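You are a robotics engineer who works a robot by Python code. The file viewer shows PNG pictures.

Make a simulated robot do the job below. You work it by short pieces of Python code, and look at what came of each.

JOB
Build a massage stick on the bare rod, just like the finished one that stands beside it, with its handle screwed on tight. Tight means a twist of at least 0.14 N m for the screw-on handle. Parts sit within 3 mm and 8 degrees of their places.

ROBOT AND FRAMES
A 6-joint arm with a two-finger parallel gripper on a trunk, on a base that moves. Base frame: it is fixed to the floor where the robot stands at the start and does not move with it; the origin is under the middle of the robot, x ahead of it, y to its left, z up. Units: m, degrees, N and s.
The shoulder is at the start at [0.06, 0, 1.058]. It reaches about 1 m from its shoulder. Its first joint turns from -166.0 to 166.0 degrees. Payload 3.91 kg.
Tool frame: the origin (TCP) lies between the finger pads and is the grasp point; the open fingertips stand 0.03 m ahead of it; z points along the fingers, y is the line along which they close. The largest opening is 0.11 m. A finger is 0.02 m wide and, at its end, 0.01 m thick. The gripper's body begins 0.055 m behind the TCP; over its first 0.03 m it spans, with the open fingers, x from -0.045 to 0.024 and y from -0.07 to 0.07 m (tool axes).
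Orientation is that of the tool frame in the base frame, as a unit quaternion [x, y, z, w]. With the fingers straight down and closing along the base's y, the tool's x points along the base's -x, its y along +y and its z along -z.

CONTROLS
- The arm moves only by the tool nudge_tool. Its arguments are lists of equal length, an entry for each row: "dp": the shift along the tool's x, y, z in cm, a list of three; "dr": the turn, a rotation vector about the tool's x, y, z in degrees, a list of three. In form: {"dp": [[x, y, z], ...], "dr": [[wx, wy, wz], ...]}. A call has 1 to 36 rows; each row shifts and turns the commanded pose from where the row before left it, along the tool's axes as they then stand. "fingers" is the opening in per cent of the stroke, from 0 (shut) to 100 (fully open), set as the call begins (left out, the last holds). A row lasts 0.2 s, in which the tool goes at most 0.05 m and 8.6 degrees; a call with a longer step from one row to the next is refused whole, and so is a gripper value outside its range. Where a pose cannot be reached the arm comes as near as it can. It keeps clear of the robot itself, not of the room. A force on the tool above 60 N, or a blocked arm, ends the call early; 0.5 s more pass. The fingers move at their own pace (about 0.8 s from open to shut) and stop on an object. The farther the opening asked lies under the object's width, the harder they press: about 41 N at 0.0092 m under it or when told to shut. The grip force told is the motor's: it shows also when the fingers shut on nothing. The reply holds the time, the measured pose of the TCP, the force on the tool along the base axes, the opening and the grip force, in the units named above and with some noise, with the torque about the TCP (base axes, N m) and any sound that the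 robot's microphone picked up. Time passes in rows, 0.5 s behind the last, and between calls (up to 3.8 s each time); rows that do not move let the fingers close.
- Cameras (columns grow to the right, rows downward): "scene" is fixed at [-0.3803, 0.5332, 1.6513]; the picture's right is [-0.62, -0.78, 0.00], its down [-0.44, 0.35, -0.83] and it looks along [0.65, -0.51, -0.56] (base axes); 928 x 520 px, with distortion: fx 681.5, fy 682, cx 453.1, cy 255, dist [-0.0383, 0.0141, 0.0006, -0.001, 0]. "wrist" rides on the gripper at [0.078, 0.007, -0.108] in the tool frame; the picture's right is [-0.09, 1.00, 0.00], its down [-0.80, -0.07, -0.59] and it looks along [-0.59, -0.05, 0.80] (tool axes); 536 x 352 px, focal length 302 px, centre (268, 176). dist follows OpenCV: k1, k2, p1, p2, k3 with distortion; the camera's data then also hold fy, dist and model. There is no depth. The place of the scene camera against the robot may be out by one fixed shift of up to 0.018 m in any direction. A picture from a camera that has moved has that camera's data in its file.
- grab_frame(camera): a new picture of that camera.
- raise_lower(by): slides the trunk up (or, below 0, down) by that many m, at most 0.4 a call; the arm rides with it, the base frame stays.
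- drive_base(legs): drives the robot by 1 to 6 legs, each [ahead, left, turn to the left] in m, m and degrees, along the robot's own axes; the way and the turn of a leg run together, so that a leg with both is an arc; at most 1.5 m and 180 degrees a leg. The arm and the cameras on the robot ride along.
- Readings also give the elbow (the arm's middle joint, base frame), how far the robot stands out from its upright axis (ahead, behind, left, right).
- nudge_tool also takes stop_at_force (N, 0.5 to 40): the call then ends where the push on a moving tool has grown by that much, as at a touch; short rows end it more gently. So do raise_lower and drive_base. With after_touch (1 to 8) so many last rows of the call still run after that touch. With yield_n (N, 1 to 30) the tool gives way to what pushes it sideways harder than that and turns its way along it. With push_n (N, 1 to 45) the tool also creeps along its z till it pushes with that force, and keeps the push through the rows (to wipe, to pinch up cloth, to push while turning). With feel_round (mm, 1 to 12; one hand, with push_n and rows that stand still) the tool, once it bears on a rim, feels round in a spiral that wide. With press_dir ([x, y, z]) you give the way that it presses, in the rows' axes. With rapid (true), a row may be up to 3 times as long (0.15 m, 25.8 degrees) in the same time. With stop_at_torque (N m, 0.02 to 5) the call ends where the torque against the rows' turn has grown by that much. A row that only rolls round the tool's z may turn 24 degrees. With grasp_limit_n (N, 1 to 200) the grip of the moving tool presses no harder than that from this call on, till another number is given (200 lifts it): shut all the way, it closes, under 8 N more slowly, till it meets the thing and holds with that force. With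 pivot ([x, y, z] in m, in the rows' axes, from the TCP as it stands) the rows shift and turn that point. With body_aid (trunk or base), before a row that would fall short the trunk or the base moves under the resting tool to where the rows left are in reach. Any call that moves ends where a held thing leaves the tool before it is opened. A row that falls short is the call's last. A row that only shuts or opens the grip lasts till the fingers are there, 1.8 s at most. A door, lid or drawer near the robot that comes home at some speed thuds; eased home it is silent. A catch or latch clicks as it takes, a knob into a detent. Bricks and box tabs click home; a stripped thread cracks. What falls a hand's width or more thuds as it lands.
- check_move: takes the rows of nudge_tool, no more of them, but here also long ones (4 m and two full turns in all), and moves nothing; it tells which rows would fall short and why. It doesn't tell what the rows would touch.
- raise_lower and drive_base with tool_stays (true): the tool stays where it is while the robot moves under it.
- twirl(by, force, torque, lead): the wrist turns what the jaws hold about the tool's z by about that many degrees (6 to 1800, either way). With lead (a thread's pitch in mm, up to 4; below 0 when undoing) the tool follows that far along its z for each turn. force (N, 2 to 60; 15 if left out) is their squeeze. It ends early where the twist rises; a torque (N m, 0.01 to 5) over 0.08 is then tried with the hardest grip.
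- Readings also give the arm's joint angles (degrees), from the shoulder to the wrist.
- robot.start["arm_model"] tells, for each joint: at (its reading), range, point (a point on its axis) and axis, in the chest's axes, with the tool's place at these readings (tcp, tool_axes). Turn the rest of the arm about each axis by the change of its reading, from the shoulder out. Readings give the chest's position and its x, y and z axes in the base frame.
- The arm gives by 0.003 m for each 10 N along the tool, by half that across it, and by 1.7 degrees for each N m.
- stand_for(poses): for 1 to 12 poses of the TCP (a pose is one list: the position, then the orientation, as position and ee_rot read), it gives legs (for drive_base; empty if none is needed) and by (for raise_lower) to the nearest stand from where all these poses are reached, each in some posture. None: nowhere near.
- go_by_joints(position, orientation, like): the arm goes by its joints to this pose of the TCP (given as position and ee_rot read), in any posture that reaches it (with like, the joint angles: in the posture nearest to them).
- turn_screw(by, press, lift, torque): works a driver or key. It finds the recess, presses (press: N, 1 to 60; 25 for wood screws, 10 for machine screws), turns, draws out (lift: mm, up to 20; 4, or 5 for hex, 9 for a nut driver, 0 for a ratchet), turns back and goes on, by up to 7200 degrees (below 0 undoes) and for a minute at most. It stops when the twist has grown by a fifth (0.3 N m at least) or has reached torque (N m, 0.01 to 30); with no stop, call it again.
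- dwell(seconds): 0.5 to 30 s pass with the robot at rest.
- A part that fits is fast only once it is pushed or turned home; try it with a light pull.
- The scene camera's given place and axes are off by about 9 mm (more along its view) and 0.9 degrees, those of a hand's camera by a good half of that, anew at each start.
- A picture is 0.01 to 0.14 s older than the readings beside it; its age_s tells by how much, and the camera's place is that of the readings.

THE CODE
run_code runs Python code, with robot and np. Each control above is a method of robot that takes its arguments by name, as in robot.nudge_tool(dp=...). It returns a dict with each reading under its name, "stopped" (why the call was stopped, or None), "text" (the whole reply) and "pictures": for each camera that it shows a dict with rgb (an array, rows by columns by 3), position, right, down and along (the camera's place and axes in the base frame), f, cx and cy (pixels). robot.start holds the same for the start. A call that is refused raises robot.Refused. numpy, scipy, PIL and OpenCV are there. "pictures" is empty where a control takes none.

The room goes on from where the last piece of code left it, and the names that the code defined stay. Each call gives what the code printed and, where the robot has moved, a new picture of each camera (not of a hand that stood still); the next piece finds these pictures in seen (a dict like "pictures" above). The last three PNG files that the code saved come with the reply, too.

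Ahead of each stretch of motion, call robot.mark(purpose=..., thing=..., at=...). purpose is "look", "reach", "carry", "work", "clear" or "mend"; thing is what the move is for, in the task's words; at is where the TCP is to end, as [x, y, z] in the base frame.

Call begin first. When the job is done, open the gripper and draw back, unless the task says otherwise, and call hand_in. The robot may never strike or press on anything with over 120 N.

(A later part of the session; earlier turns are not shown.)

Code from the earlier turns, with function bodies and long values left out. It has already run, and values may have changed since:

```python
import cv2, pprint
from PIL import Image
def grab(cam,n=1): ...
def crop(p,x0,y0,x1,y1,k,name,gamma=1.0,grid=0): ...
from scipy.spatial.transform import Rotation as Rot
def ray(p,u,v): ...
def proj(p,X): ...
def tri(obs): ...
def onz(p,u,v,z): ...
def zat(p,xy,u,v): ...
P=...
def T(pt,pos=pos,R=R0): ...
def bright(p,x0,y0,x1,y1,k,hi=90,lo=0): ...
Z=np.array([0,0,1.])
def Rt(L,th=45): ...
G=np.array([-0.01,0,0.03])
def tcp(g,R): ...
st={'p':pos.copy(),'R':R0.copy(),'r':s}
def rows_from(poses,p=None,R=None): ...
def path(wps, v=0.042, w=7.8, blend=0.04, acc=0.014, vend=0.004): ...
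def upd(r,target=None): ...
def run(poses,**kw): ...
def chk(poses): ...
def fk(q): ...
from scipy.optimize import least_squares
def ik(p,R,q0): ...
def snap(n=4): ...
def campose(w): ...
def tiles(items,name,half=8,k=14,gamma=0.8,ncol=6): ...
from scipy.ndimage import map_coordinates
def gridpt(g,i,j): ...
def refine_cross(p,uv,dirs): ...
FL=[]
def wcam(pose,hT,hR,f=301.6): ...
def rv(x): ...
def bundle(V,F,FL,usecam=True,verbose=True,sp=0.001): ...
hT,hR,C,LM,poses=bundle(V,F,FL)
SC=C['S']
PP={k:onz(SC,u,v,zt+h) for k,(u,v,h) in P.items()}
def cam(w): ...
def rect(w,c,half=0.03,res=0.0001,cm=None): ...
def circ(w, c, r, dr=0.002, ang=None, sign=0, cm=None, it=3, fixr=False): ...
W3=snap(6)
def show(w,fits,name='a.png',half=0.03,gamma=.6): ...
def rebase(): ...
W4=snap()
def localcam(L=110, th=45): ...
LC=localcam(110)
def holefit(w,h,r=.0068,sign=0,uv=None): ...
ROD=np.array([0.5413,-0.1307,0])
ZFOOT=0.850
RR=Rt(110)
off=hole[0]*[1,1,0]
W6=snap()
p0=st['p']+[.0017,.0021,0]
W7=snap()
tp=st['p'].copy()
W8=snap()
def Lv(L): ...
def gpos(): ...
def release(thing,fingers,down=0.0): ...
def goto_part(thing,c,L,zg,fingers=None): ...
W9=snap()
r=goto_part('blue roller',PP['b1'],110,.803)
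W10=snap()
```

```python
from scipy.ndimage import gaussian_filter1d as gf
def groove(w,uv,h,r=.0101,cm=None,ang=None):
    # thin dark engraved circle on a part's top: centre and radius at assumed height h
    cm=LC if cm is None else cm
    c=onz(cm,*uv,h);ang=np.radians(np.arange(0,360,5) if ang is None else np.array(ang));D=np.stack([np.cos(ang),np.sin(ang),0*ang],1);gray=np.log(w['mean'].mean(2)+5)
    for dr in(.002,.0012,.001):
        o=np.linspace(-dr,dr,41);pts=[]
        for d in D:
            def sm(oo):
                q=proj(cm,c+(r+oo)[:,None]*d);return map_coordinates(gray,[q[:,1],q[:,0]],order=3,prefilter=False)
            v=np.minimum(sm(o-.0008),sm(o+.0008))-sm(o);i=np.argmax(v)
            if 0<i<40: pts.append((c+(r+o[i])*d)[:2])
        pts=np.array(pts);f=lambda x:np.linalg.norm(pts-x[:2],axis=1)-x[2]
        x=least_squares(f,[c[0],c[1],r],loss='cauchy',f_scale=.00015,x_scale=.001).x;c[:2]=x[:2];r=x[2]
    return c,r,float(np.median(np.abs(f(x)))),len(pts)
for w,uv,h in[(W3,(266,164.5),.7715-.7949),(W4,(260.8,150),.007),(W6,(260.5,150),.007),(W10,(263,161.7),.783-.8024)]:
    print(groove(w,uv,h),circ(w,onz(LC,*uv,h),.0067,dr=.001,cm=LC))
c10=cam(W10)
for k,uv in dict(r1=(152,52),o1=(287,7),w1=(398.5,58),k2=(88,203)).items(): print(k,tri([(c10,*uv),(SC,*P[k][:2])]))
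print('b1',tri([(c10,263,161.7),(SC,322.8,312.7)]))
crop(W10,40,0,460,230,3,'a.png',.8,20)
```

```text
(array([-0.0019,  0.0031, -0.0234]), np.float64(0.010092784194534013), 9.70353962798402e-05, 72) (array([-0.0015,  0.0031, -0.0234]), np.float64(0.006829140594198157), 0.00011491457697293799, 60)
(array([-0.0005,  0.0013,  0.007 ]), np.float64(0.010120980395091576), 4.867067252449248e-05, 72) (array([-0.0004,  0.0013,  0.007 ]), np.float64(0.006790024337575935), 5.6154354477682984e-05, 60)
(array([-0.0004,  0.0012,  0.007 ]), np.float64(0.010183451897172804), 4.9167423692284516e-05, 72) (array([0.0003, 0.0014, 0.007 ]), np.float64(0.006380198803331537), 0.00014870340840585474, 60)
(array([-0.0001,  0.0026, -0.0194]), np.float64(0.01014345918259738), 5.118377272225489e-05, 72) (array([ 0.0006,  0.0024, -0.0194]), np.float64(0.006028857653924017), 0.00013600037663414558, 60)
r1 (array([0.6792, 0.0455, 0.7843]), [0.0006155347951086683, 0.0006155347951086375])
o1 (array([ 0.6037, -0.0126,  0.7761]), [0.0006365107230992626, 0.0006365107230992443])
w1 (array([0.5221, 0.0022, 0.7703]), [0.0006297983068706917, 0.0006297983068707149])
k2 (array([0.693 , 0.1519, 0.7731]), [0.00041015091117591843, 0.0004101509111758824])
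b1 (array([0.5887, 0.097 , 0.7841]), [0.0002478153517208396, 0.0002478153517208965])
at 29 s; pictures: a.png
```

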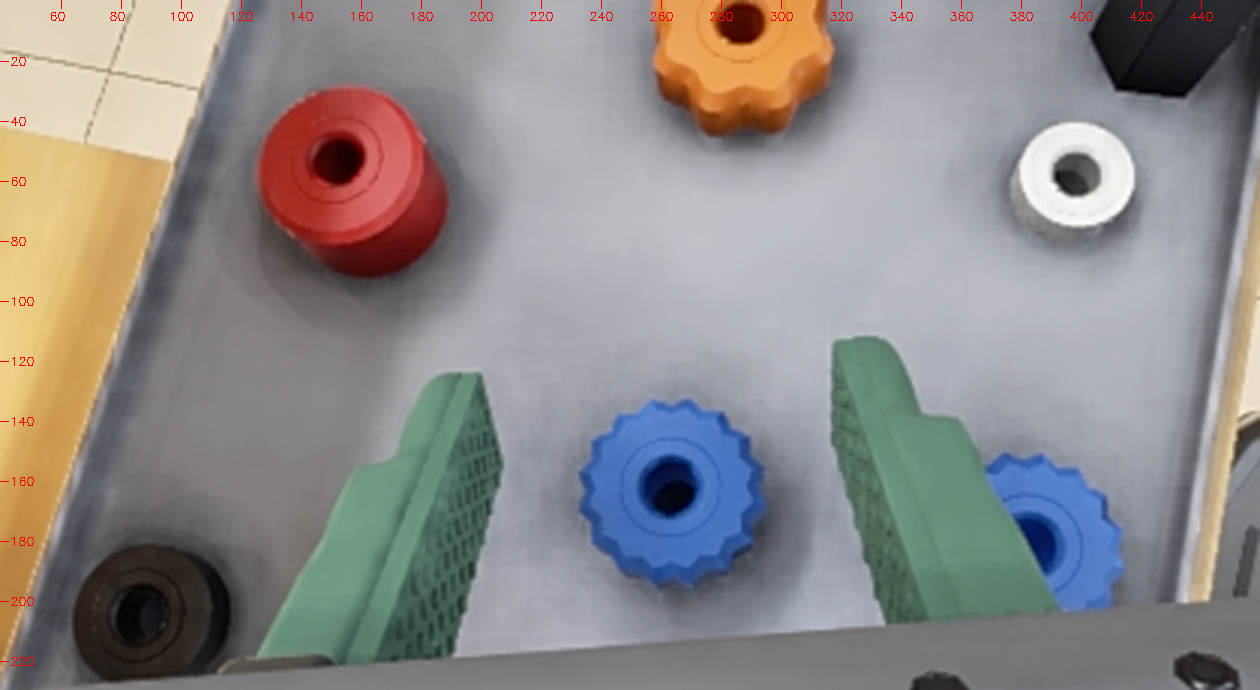

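```python
def pick(thing,dxy,dz,L,fingers,force=22):
    rebase();R=Rt(L);st['R']=Rot.from_matrix([st['M'],R]).mean().as_matrix()
    g=st['m']+st['M']@G;st['p']=tcp(g,st['R']);t=g+np.array([dxy[0],dxy[1],dz]);tp=tcp(t,R)
    robot.mark(purpose='reach',thing=thing,at=tp.tolist())
    mid=tcp(t-dz*.65*Z,R)
    r=run(path([(mid,R),(tp,R)],v=.012,acc=.006,vend=.003,blend=.01),fingers=fingers)
    if r['stopped'] or abs(r['ft_force'][2])>4: print('CONTACT');return r
    return run([(st['p'],st['R'])],fingers=0,grasp_limit_n=force)
r=pick('blue roller',(-.0001,.0022),.767-.8027,110,44)
W11=snap();crop(W11,150,80,380,230,4,'a.png',0.8,10);print(groove(W11,(259.5,143),.0165))
```

```text
t 30.6 G [0.5897 0.0984 0.7655] err mm [ 0.8  1.6 -1.3] deg [-0.13 -0.28  0.03] F [-0.2, -0.2, -0.3] M [0.01, 0.0, 0.0] gap 0.0485 0.0 stop: None
  > joints allow a turn about the tool's z of: [200.0, -140.0]
t 31.3 G [0.5899 0.0984 0.7654] err mm [ 1.2  1.6 -1.3] deg [-0.09 -0.05 -0.06] F [0.4, 0.1, -0.6] M [0.01, 0.0, 0.02] gap 0.0371 13.8 stop: None
  > mean force: [0.05, -0.02, -0.31]
  > joints allow a turn about the tool's z of: [200.0, -140.0]
(array([ 0.0003, -0.0003,  0.0165]), np.float64(0.01029540521220419), 5.008557608742435e-05, 72)
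at 31 s; pictures: scene, wrist, a.png
```

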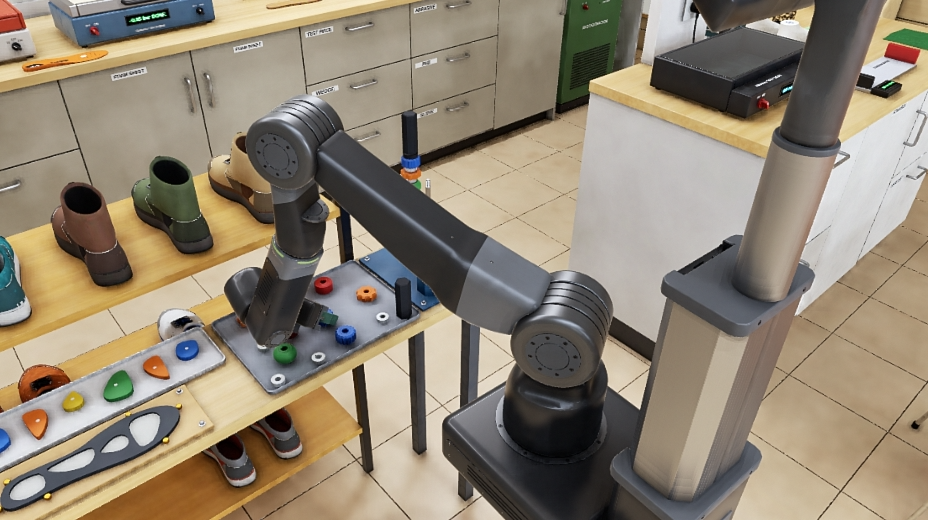

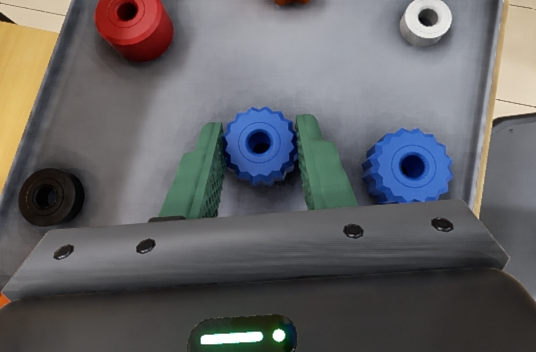

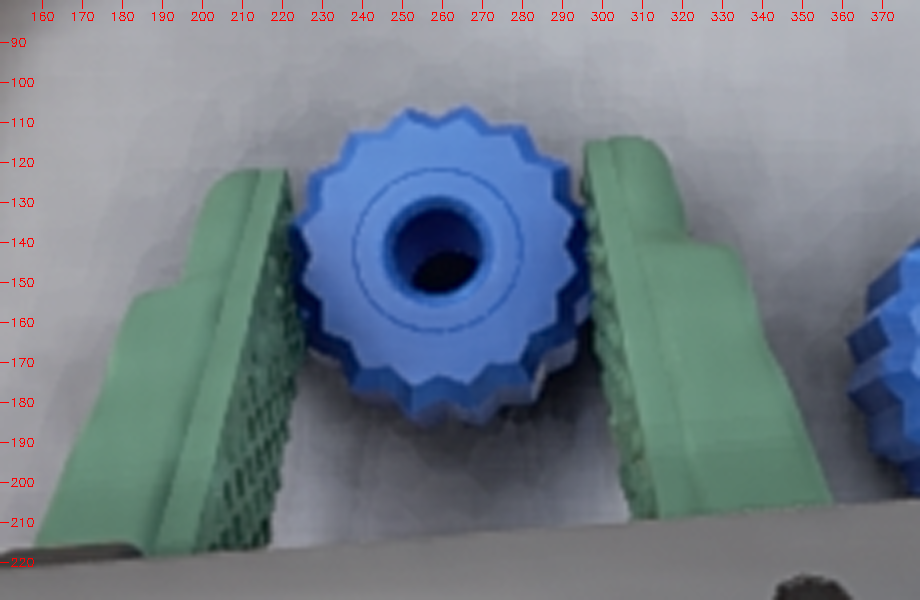

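```python
def carry(thing,off,L,zg=1.040,via=None):
    rebase();g=gpos();R=Rt(L);st['R']=Rot.from_matrix([st['M'],R]).mean().as_matrix();st['p']=tcp(g,st['R'])
    t=ROD-np.array([off[0],off[1],0])+zg*Z;tp=tcp(t,RR)
    robot.mark(purpose='carry',thing=thing,at=tp.tolist())
    g1=g.copy();g1[2]=.825 if via is None else via
    d=(g-t)*[1,1,0];d/=np.linalg.norm(d);g2=t+.065*d;g2[2]=zg+.012
    return run(path([(tcp(g1,R),R),(tcp(g2,RR),RR),(tp+.012*Z,RR),(tp,RR)],blend=.04))
def gray8(w):
    a=np.log(w['mean'].mean(2)+8);a=a-cv2.GaussianBlur(a,(0,0),6);return np.clip(128+200*a,0,255).astype(np.uint8)
g6=gray8(W6);ZREF=1.039
def mk(poly):
    m=np.zeros(g6.shape,np.uint8);cv2.fillPoly(m,[np.array(poly,np.int32)],255);return m
REFP=[];REFX=[]
mb_=onz(SC,412.8,248.5,.766);print('model axis',mb_)
def addf(poly,fn,n):
    for u,v in cv2.goodFeaturesToTrack(g6,n,.02,6,mask=mk(poly))[:,0]:
        REFP.append((u,v));REFX.append(fn(u,v))
for c_,ij,q in FL:
    if c_=='W6': REFP.append(tuple(q));REFX.append(onz(LC,*q,-ZREF))
def onmodel(u,v):
    X=zat(LC,mb_-ROD+[.0014,.0034,0],u,v);o,d=ray(LC,u,v);return X-.02*d
addf([(88,50),(112,28),(128,35),(170,90),(178,112),(160,118),(120,88),(92,68)],onmodel,25)
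REFP+=[(153.2,195),(32,184),(51,188),(47,209),(27,205)];REFX+=[onz(LC,153.2,195,.767-ZREF)]+[onz(LC,*q,.916-ZREF) for q in[(32,184),(51,188),(47,209),(27,205)]]
REFP=np.array(REFP,np.float32);REFX=np.array(REFX)
TIP6=np.array([.0014,.0034,-.011])
def register(w):
    q,ok,err=cv2.calcOpticalFlowPyrLK(g6,gray8(w),REFP[:,None],None,winSize=(13,13),maxLevel=2,criteria=(3,50,.001));q=q[:,0];ok=ok[:,0]>0
    f=lambda x:(proj(LC,REFX[ok]@rv(x[3:]).T+x[:3])-q[ok]).ravel()
    o=least_squares(f,np.zeros(6),loss='cauchy',f_scale=.25,x_scale=.001);x=o.x
    tip=rv(x[3:])@TIP6+x[:3];print('reg: n',ok.sum(),'med',np.median(np.abs(o.fun)).round(2),'tip',tip,'rot',np.degrees(x[3:]).round(2));return tip,x[3:]
def partfit(w,uv,h):
    c,r,e,n=groove(w,uv,h);H=LC['position'][2];c=LC['position']+(c-LC['position'])*.01012/r;print('part top centre',c,'res',round(e*1e3,3),n);return c
c=partfit(W11,(259.5,143),.019)
r=carry('blue roller',c,110)
W12=snap();c=partfit(W12,(259.5,143),.019);tip,ro=register(W12)
def viz(w,tip,name='a.png'):
    crop(w,200,90,330,215,7,name,.6,10);a=np.array(Image.open(name));t=np.radians(np.arange(0,360,15))
    for u,v in proj(LC,tip+.0033*np.stack([np.cos(t),np.sin(t),0*t],1)): cv2.circle(a,(int((u-200+.5)*7),int((v-90+.5)*7)),1,(255,0,0),-1)
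    Image.fromarray(a).save(name)
viz(W12,tip)
```

```text
model axis [ 0.6836 -0.1899  0.766 ]
part top centre [-0.0001  0.0002  0.0189] res 0.049 72
t 35.3 G [ 0.5398 -0.1307  1.0398] err mm [-1.5  0.3 -0.2] deg [-0.09 -0.05 -0.06] F [0.6, 0.4, -0.2] M [0.05, -0.01, -0.02] gap 0.037 19.6 stop: None
  > joints allow a turn about the tool's z of: [230.0, -110.0]
part top centre [-0.0001  0.0003  0.0191] res 0.051 72
reg: n 41 med 0.08 tip [ 0.0014  0.0013 -0.0118] rot [ 0.14 -0.34  0.1 ]
at 35 s; pictures: scene, wrist, a.png
```

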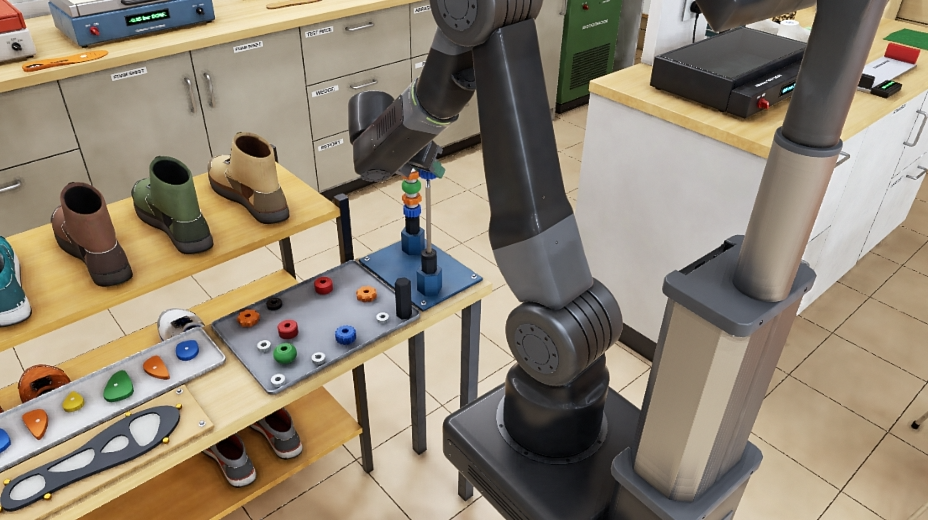

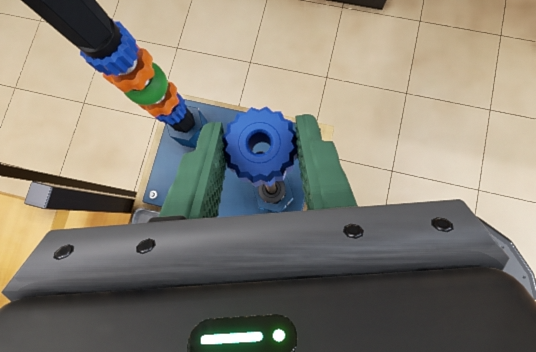

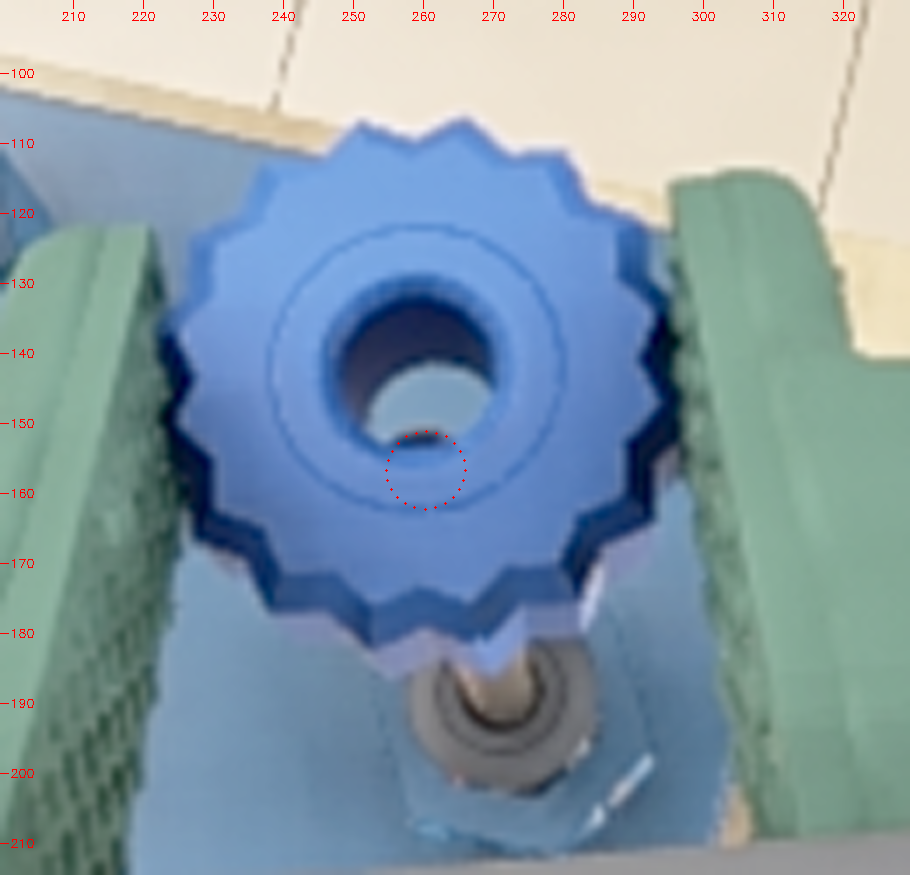

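```python
def thread(thing,tip,c,zseat,gap=.001):
    rebase();st['R']=Rot.from_matrix([st['M'],RR]).mean().as_matrix()
    zg=ZREF+TIP6[2]-tip[2]       # G's height, from the picture
    zg=(2*zg+(st['m']+st['M']@G)[2])/3
    p0=st['p']+np.array([tip[0]-c[0],tip[1]-c[1],0]);D=zg-(zseat+gap);print('zg',zg,'descent',D)
    robot.mark(purpose='carry',thing=thing,at=(p0-D*Z).tolist())
    r=run([(p0-z*Z,RR) for z in(.002,.006,.011,.016,.021,.026) if z<D],stop_at_force=7)
    if r['stopped']: return r
    return run(path([(p0-D*Z,RR)],v=.028,acc=.009,vend=.003))
r=thread('blue roller',tip,c,.8637)
W13=snap();crop(W13,150,60,380,230,4,'a.png',0.7,10)
```

```text
zg 1.0398357131627562 descent 0.17513571316275622
t 37.0 G [ 0.5423 -0.1298  1.0142] err mm [ 1.  -0.1  0.4] deg [-0.03  0.04 -0.09] F [0.1, 0.3, -0.3] M [-0.01, 0.02, 0.0] gap 0.037 19.5 stop: None
  > joints allow a turn about the tool's z of: [230.0, -110.0]
t 39.1 G [ 0.5418 -0.1305  0.8642] err mm [ 0.5 -0.8 -0.5] deg [-0.09  0.14 -0.06] F [-0.4, -0.1, -0.4] M [-0.05, 0.03, 0.01] gap 0.037 19.4 stop: None
  > joints allow a turn about the tool's z of: [200.0, -140.0]
at 39 s; pictures: scene, wrist, a.png
```

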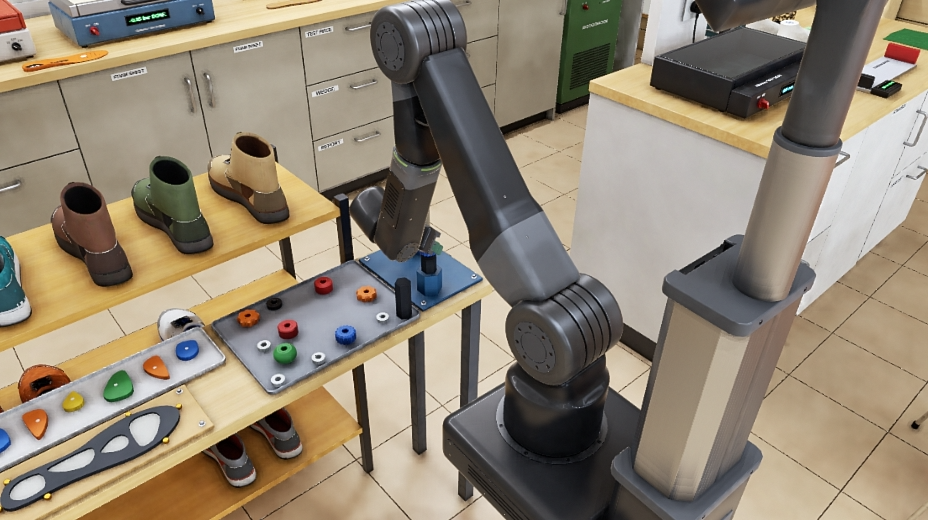

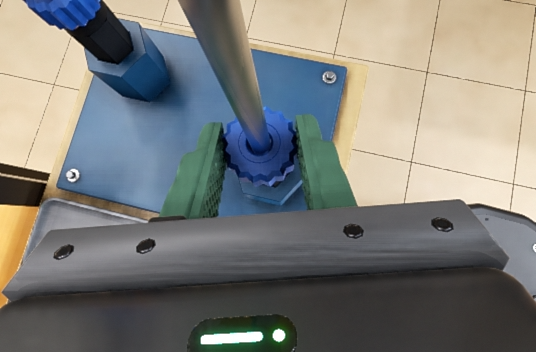

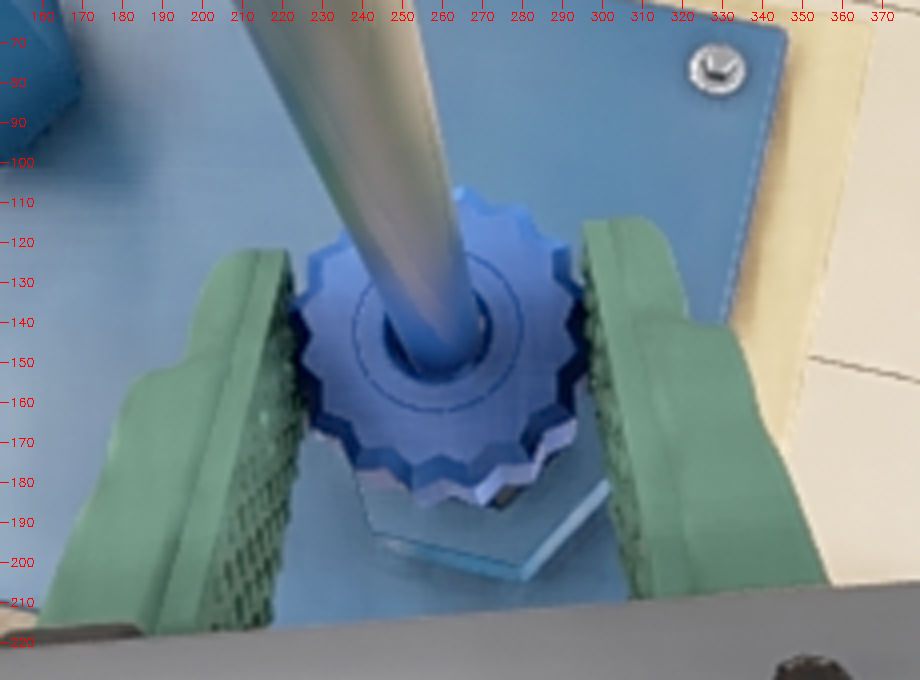

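```python
def goto_part(thing,c,L,zg,fingers=None,zc=.885):
    rebase();st['R']=Rot.from_matrix([st['M'],RR]).mean().as_matrix();g=gpos();R=Rt(L);c=np.array([c[0],c[1],0]);tp=tcp(c+zg*Z,R)
    robot.mark(purpose='reach',thing=thing,at=tp.tolist())
    g1=g+0.045*Lv(110);g1[2]=max(g[2]+.010,zc)
    wp=[(tcp(g1,RR),RR)]
    if c[1]<0.05: wp+=[(tcp(c+.006*Lv(L)+zc*Z,R),R)]
    else:
        f=(0.02-g1[1])/(c[1]-g1[1]);gm=g1+(c-g1)*f;gm[2]=zc;Rm=Rt(110+(L-110)*f)
        if g1[2]+(zg+.04-g1[2])*f<zc: wp+=[(tcp(gm,Rm),Rm)]
        wp+=[(tcp(c+(zg+.04)*Z,R),R)]
    wp+=[(tp,R)]
    kw={} if fingers is None else dict(fingers=fingers)
    return run(path(wp,blend=.05),**kw)
ANG=list(range(-20,240,5))
r=release('blue roller',46)
W14=snap();c=groove(W14,(259.5,143),.019,ang=ANG);print(c,'top rel G',.1605-(.1605-.019)*.01012/c[1])
r=goto_part('white spacer',(.5222,.0022),85,.792)
W15=snap();crop(W15,130,60,400,230,5,'a.png',1.0,10)
```

```text
t 39.7 G [ 0.5425 -0.1284  0.8646] err mm [ 1.2  1.3 -0.1] deg [-0.09  0.14 -0.06] F [0.7, -0.4, 0.0] M [0.02, 0.0, 0.01] gap 0.0507 0.1 stop: None
  > mean force: [-0.27, -0.36, 0.05]
  > joints allow a turn about the tool's z of: [200.0, -140.0]
(array([-0.0004,  0.002 ,  0.019 ]), np.float64(0.00903773782878875), 0.0003091471839517957, 44) top rel G 0.0020554835593282472
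t 42.1 G [0.5233 0.0005 0.7931] err mm [ 1.1 -1.7  1.1] deg [-0.12 -0.18 -0.1 ] F [0.3, -0.4, -0.1] M [0.0, -0.01, -0.04] gap 0.0507 0.0 stop: None
  > joints allow a turn about the tool's z of: [190.0, -140.0]
at 42 s; pictures: scene, wrist, a.png
```

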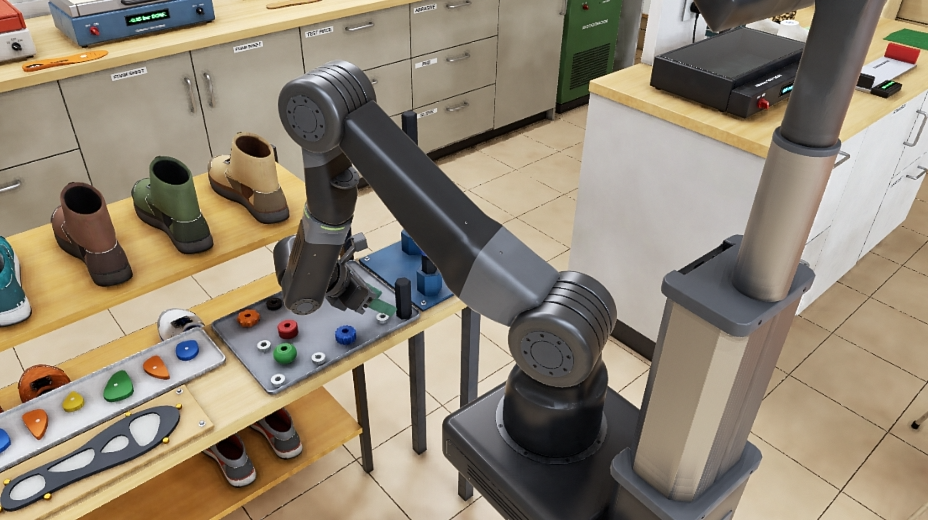

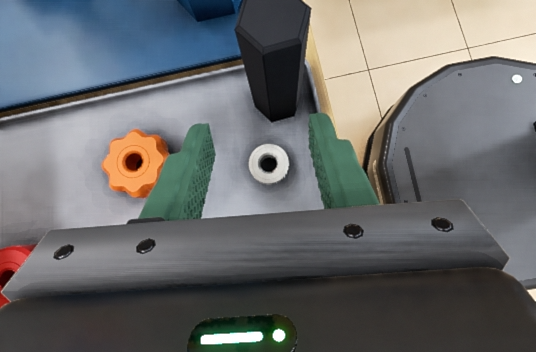

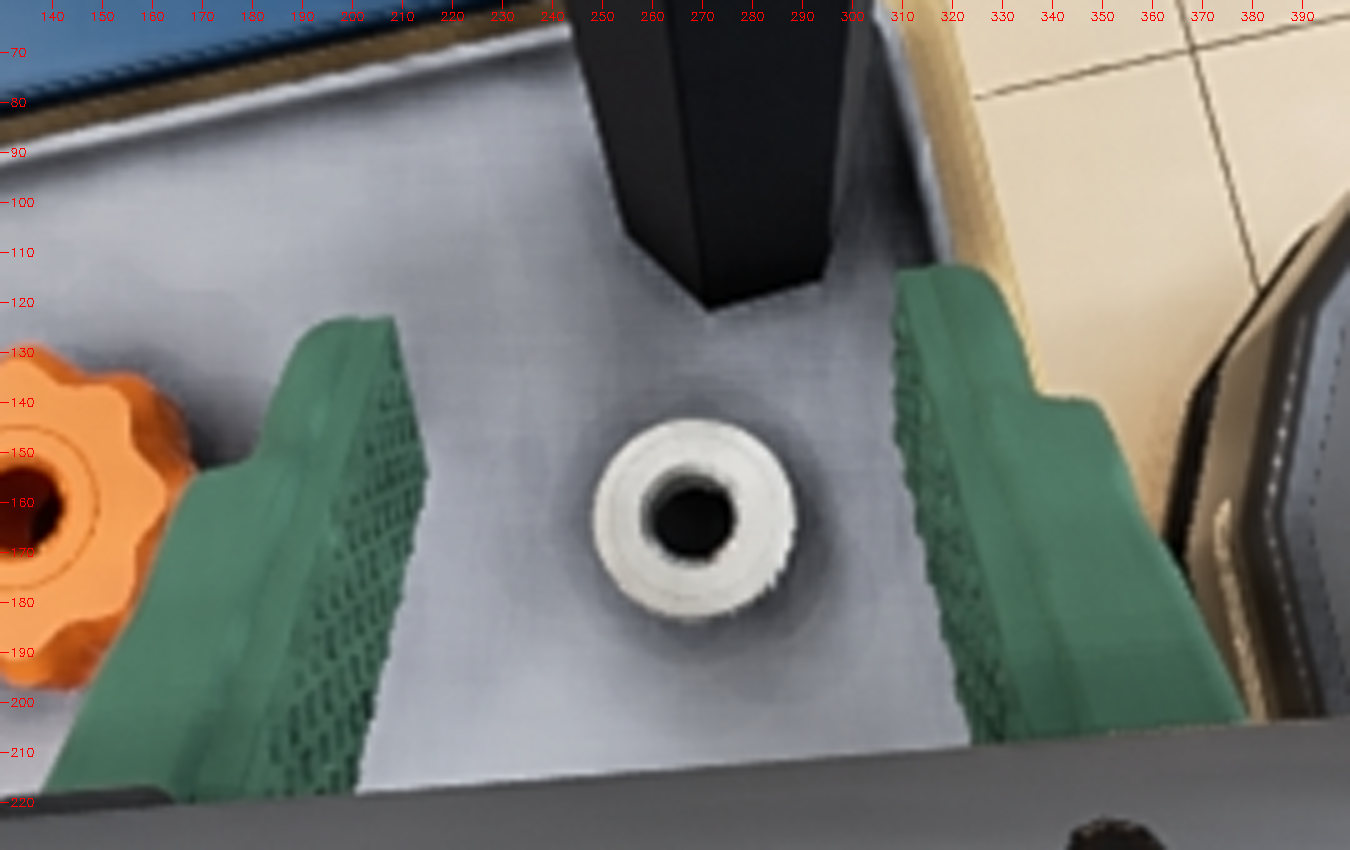

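```python
L85=localcam(85)
print(groove(W15,(268,163),.7715-.7927,cm=L85));a=circ(W15,onz(L85,268.3,163.2,.7715-.7927),.0123,sign=-1,cm=L85);print(a)
crop(W15,220,0,330,130,8,'a.png',.45,10);crop(W14,200,90,330,215,6,'b.png',.7,10)
for uv in[(312,72),(318,105)]: print('rim',onz(cam(W15),*uv,.769))
```

```text
(array([-0.0019,  0.0031, -0.0212]), np.float64(0.010158491829337705), 0.00010693919355743257, 72)
(array([-0.002 ,  0.0032, -0.0212]), np.float64(0.012404901667804908), 9.533440334471253e-05, 60)
rim [ 0.4838 -0.0512  0.769 ]
rim [ 0.4842 -0.0285  0.769 ]
at 42 s; pictures: a.png, b.png
```

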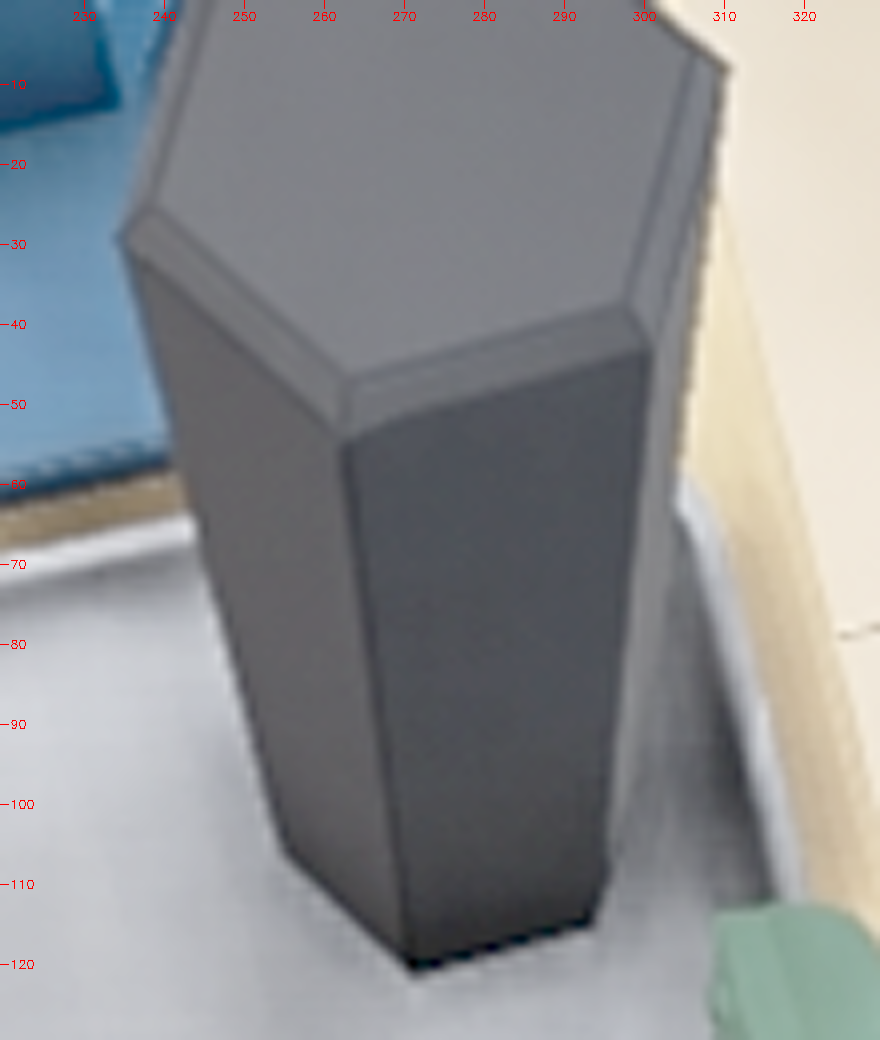

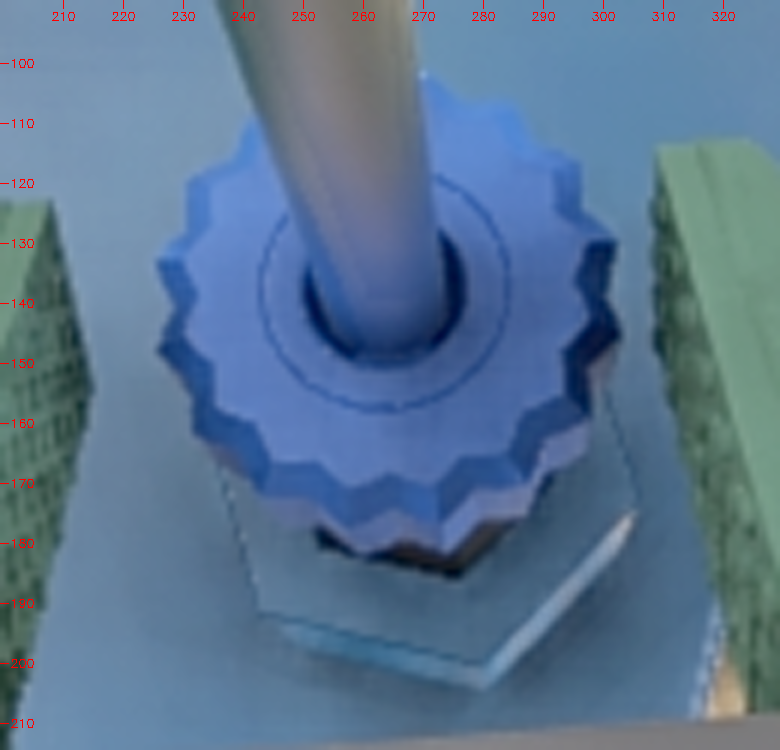

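```python
ims=[]
for w in(W8,W9,W13,W14):
    crop(w,170,0,350,215,4,'t.png',.7,10);ims.append(np.array(Image.open('t.png')))
Image.fromarray(np.vstack([np.hstack(ims[:2]),np.hstack(ims[2:])])).save('a.png')
import os;os.remove('t.png')
print(groove(W14,(263.5,138),.019,ang=range(0,220,5)),groove(W13,(259.5,143),.019,ang=range(0,220,5)))
```

```text
(array([-0.0017, -0.0026,  0.019 ]), np.float64(0.009980633385788798), 5.000082031517486e-05, 44) (array([-0.    ,  0.0002,  0.019 ]), np.float64(0.01009310211647704), 4.871654164297513e-05, 44)
at 42 s; pictures: a.png
```

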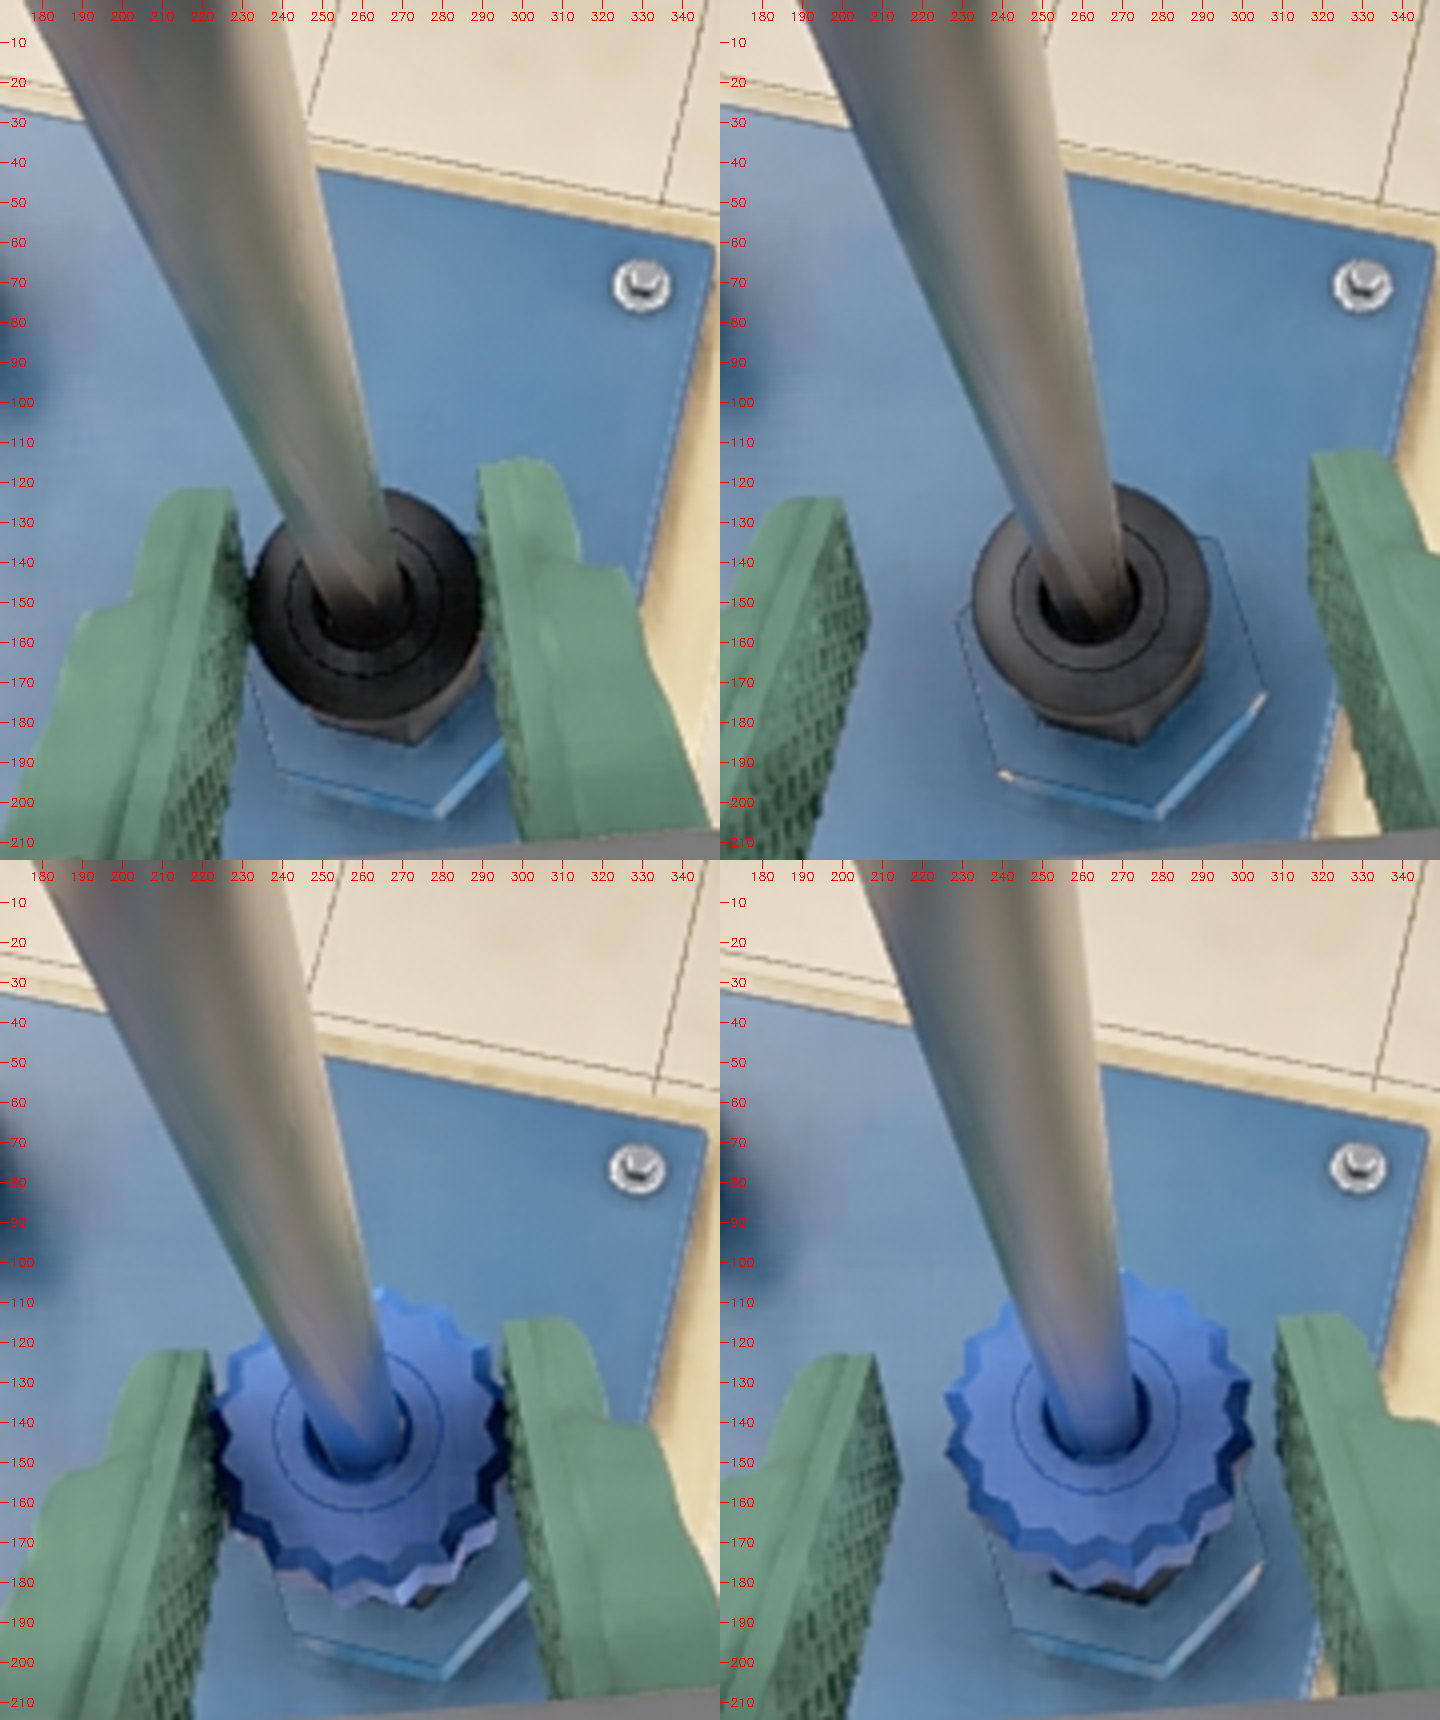

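```python
def rodline(w,rows,ul,ur,rad=.005):
    # edges near given guesses (top row, bottom row); returns axis point at h=0 and slope
    im=w['mean'];E=[[],[]]
    for s_,ug in enumerate((ul,ur)):
        for v in range(rows[0],rows[1]):
            u0=np.interp(v,rows,ug);us=np.arange(int(u0)-4,int(u0)+5);g=np.linalg.norm(im[v,us+1]-im[v,us-1],axis=1);i=np.argmax(g)
            if 0<i<8: E[s_].append((us[i]+.5*(g[i-1]-g[i+1])/(g[i-1]-2*g[i]+g[i+1]),v))
    D=[np.array([ray(LC,*q)[1] for q in e]) for e in E];o=LC['position']
    def f(x):
        a=np.array([x[0],x[1],0]);d=np.array([x[2],x[3],1]);out=[]
        for dd in D:
            n=np.cross(dd,d);n/=np.linalg.norm(n,axis=1)[:,None];out.append(np.abs(n@(a-o))-rad)
        return np.concatenate(out)
    r_=least_squares(f,[0,0,0,0],loss='cauchy',f_scale=.0001,x_scale=[.001,.001,.01,.01]);return r_.x,np.median(np.abs(r_.fun))
for n,w,ul,ur,zg,sa,sc in[('W8',W8,(180,238),(241,263),.855,(329.8,71),(279,204)),('W9',W9,(191,242),(248,267),.8545,(329.8,71),(279,204)),('W13',W13,(183,239),(239,263),.8645,(328.8,76.7),(280,204.5)),('W14',W14,(204,249),(260,270),.8645,(328.8,76.5),(280,204))]:
    x,e=rodline(w,(2,118),ul,ur);print(n,x[:2]*1e3,np.degrees(x[2:]),e,'rod via screw',(onz(LC,*sa,.7685-zg)-LM['sA']+ROD)[:2]*1e3,'socket corner',onz(LC,*sc,.819-zg)[:2]*1e3)
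```

```text
W8 [-0.7195  0.888 ] [0.2381 0.3354] 2.3932786256179468e-05 rod via screw [-0.1647 -0.2951] socket corner [-15.6863  23.836 ]
W9 [ 0.5687 -2.0232] [-0.9395  0.941 ] 3.084055777962183e-05 rod via screw [-0.1567 -0.0233] socket corner [-15.7022  23.8603]
W13 [-0.8224 -0.1218] [0.6442 0.226 ] 2.8489075105205507e-05 rod via screw [-0.7734  0.0334] socket corner [-16.1293  23.5202]
W14 [-0.9647 -3.3605] [-0.3005 -0.0938] 2.221243086837372e-05 rod via screw [-0.7273 -0.1511] socket corner [-16.0393  23.1931]
at 42 s; pictures: none, as the robot has not moved
```

```python
r=pick('white spacer',(-.0019,.0029),-.0272,85,34)
W16=snap();c=partfit(W16,(260.5,148),.0065);print(circ(W16,c,.0124,sign=-1,cm=LC));crop(W16,200,90,330,215,5,'b.png',1,10)
```

```text
t 43.3 G [0.5209 0.0031 0.7662] err mm [-0.5 -0.1  0.2] deg [-0.18  0.05 -0.19] F [-1.5, 0.7, 0.0] M [0.02, -0.02, 0.0] gap 0.0377 0.0 stop: None
  > joints allow a turn about the tool's z of: [190.0, -150.0]
t 44.6 G [0.5208 0.003  0.7661] err mm [-0.6 -0.3  0.2] deg [ 0.04 -0.03 -0.16] F [0.0, -0.7, 0.4] M [-0.02, -0.01, -0.02] gap 0.0239 19.4 stop: None
  > mean force: [-0.17, 0.02, -0.1]
  > joints allow a turn about the tool's z of: [190.0, -150.0]
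part top centre [ 0.0001 -0.0003  0.006 ] res 0.076 72
(array([-0.0005,  0.0005,  0.006 ]), np.float64(0.012715893601602562), 0.00022569234190875954, 59)
at 45 s; pictures: scene, wrist, b.png
```

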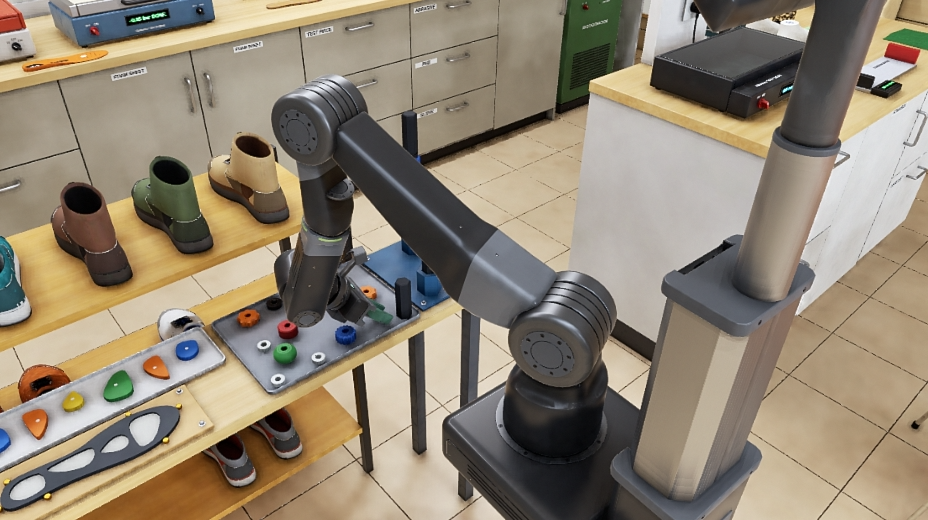

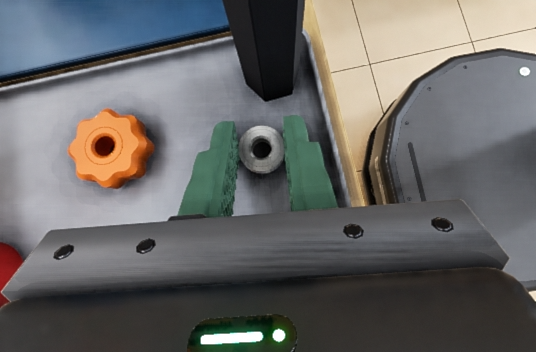

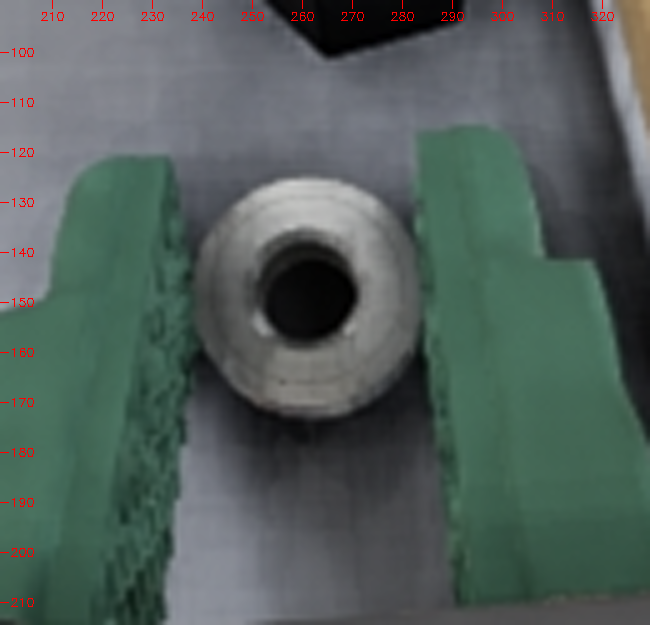

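```python
def carry(thing,off,L,back,zg=1.039,via=.825):
    rebase();g=gpos();R=Rt(L);st['R']=Rot.from_matrix([st['M'],R]).mean().as_matrix();st['p']=tcp(g,st['R'])
    t=ROD-np.array([off[0],off[1],0])+zg*Z+back*Lv(110);tp=tcp(t,RR)
    robot.mark(purpose='carry',thing=thing,at=tp.tolist())
    g1=g.copy();g1[2]=via
    d=(g-t)*[1,1,0];d/=np.linalg.norm(d);d=(d+Lv(110));d/=np.linalg.norm(d);g2=t+.04*d;g2[2]=zg+.003
    return run(path([(tcp(g1,R),R),(tcp(g2,RR),RR),(tp,RR)],blend=.05))
def register(w):
    p,Rr=w['pose'];g=p+Rr@G;t0=(ROD+(ZREF+TIP6[2])*Z-g)-TIP6;x=np.r_[t0,0,0,0]
    for it in range(2):
        q0=proj(LC,REFX@rv(x[3:]).T+x[:3]).astype(np.float32)
        q,ok,err=cv2.calcOpticalFlowPyrLK(g6,gray8(w),REFP[:,None],q0[:,None].copy(),winSize=(13,13),maxLevel=1-it,criteria=(3,50,.001),flags=cv2.OPTFLOW_USE_INITIAL_FLOW);q=q[:,0];ok=(ok[:,0]>0)&(q0[:,1]>5)
        f=lambda x:(proj(LC,REFX[ok]@rv(x[3:]).T+x[:3])-q[ok]).ravel()
        o=least_squares(f,x,loss='cauchy',f_scale=.3,x_scale=.001);x=o.x
    tip=rv(x[3:])@TIP6+x[:3];print('reg: n',ok.sum(),'med',np.median(np.abs(o.fun)).round(2),'tip',tip,'by reading',t0+TIP6,'rot',np.degrees(x[3:]).round(2));return tip,x[3:]
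def viz(w,tips,name='a.png'):
    crop(w,215,65,305,190,9,name,.8,10);a=np.array(Image.open(name));t=np.radians(np.arange(0,360,15))
    for tip,col in zip(tips,[(255,0,0),(0,255,0)]):
        for u,v in proj(LC,tip+.0033*np.stack([np.cos(t),np.sin(t),0*t],1)): cv2.circle(a,(int((u-215+.5)*9),int((v-65+.5)*9)),1,col,-1)
    Image.fromarray(a).save(name)
r=carry('white spacer',c,85,.023,via=.895)
W17=snap();c=partfit(W17,(260.5,148),.006);tip,ro=register(W17);viz(W17,[tip])
```

```text
t 47.2 G [ 0.5343 -0.1075  1.0399] err mm [0.9 1.2 0.9] deg [ 0.23 -0.22  0.02] F [-1.3, -0.1, 0.6] M [-0.02, 0.0, 0.02] gap 0.0239 18.7 stop: None
  > joints allow a turn about the tool's z of: [230.0, -110.0]
part top centre [ 0.0001 -0.0006  0.0049] res 0.052 65
reg: n 39 med 0.15 tip [ 0.0056 -0.0216 -0.01  ] by reading [ 0.007  -0.0232 -0.0119] rot [-0.11 -0.22  0.23]
at 47 s; pictures: scene, wrist, a.png
```

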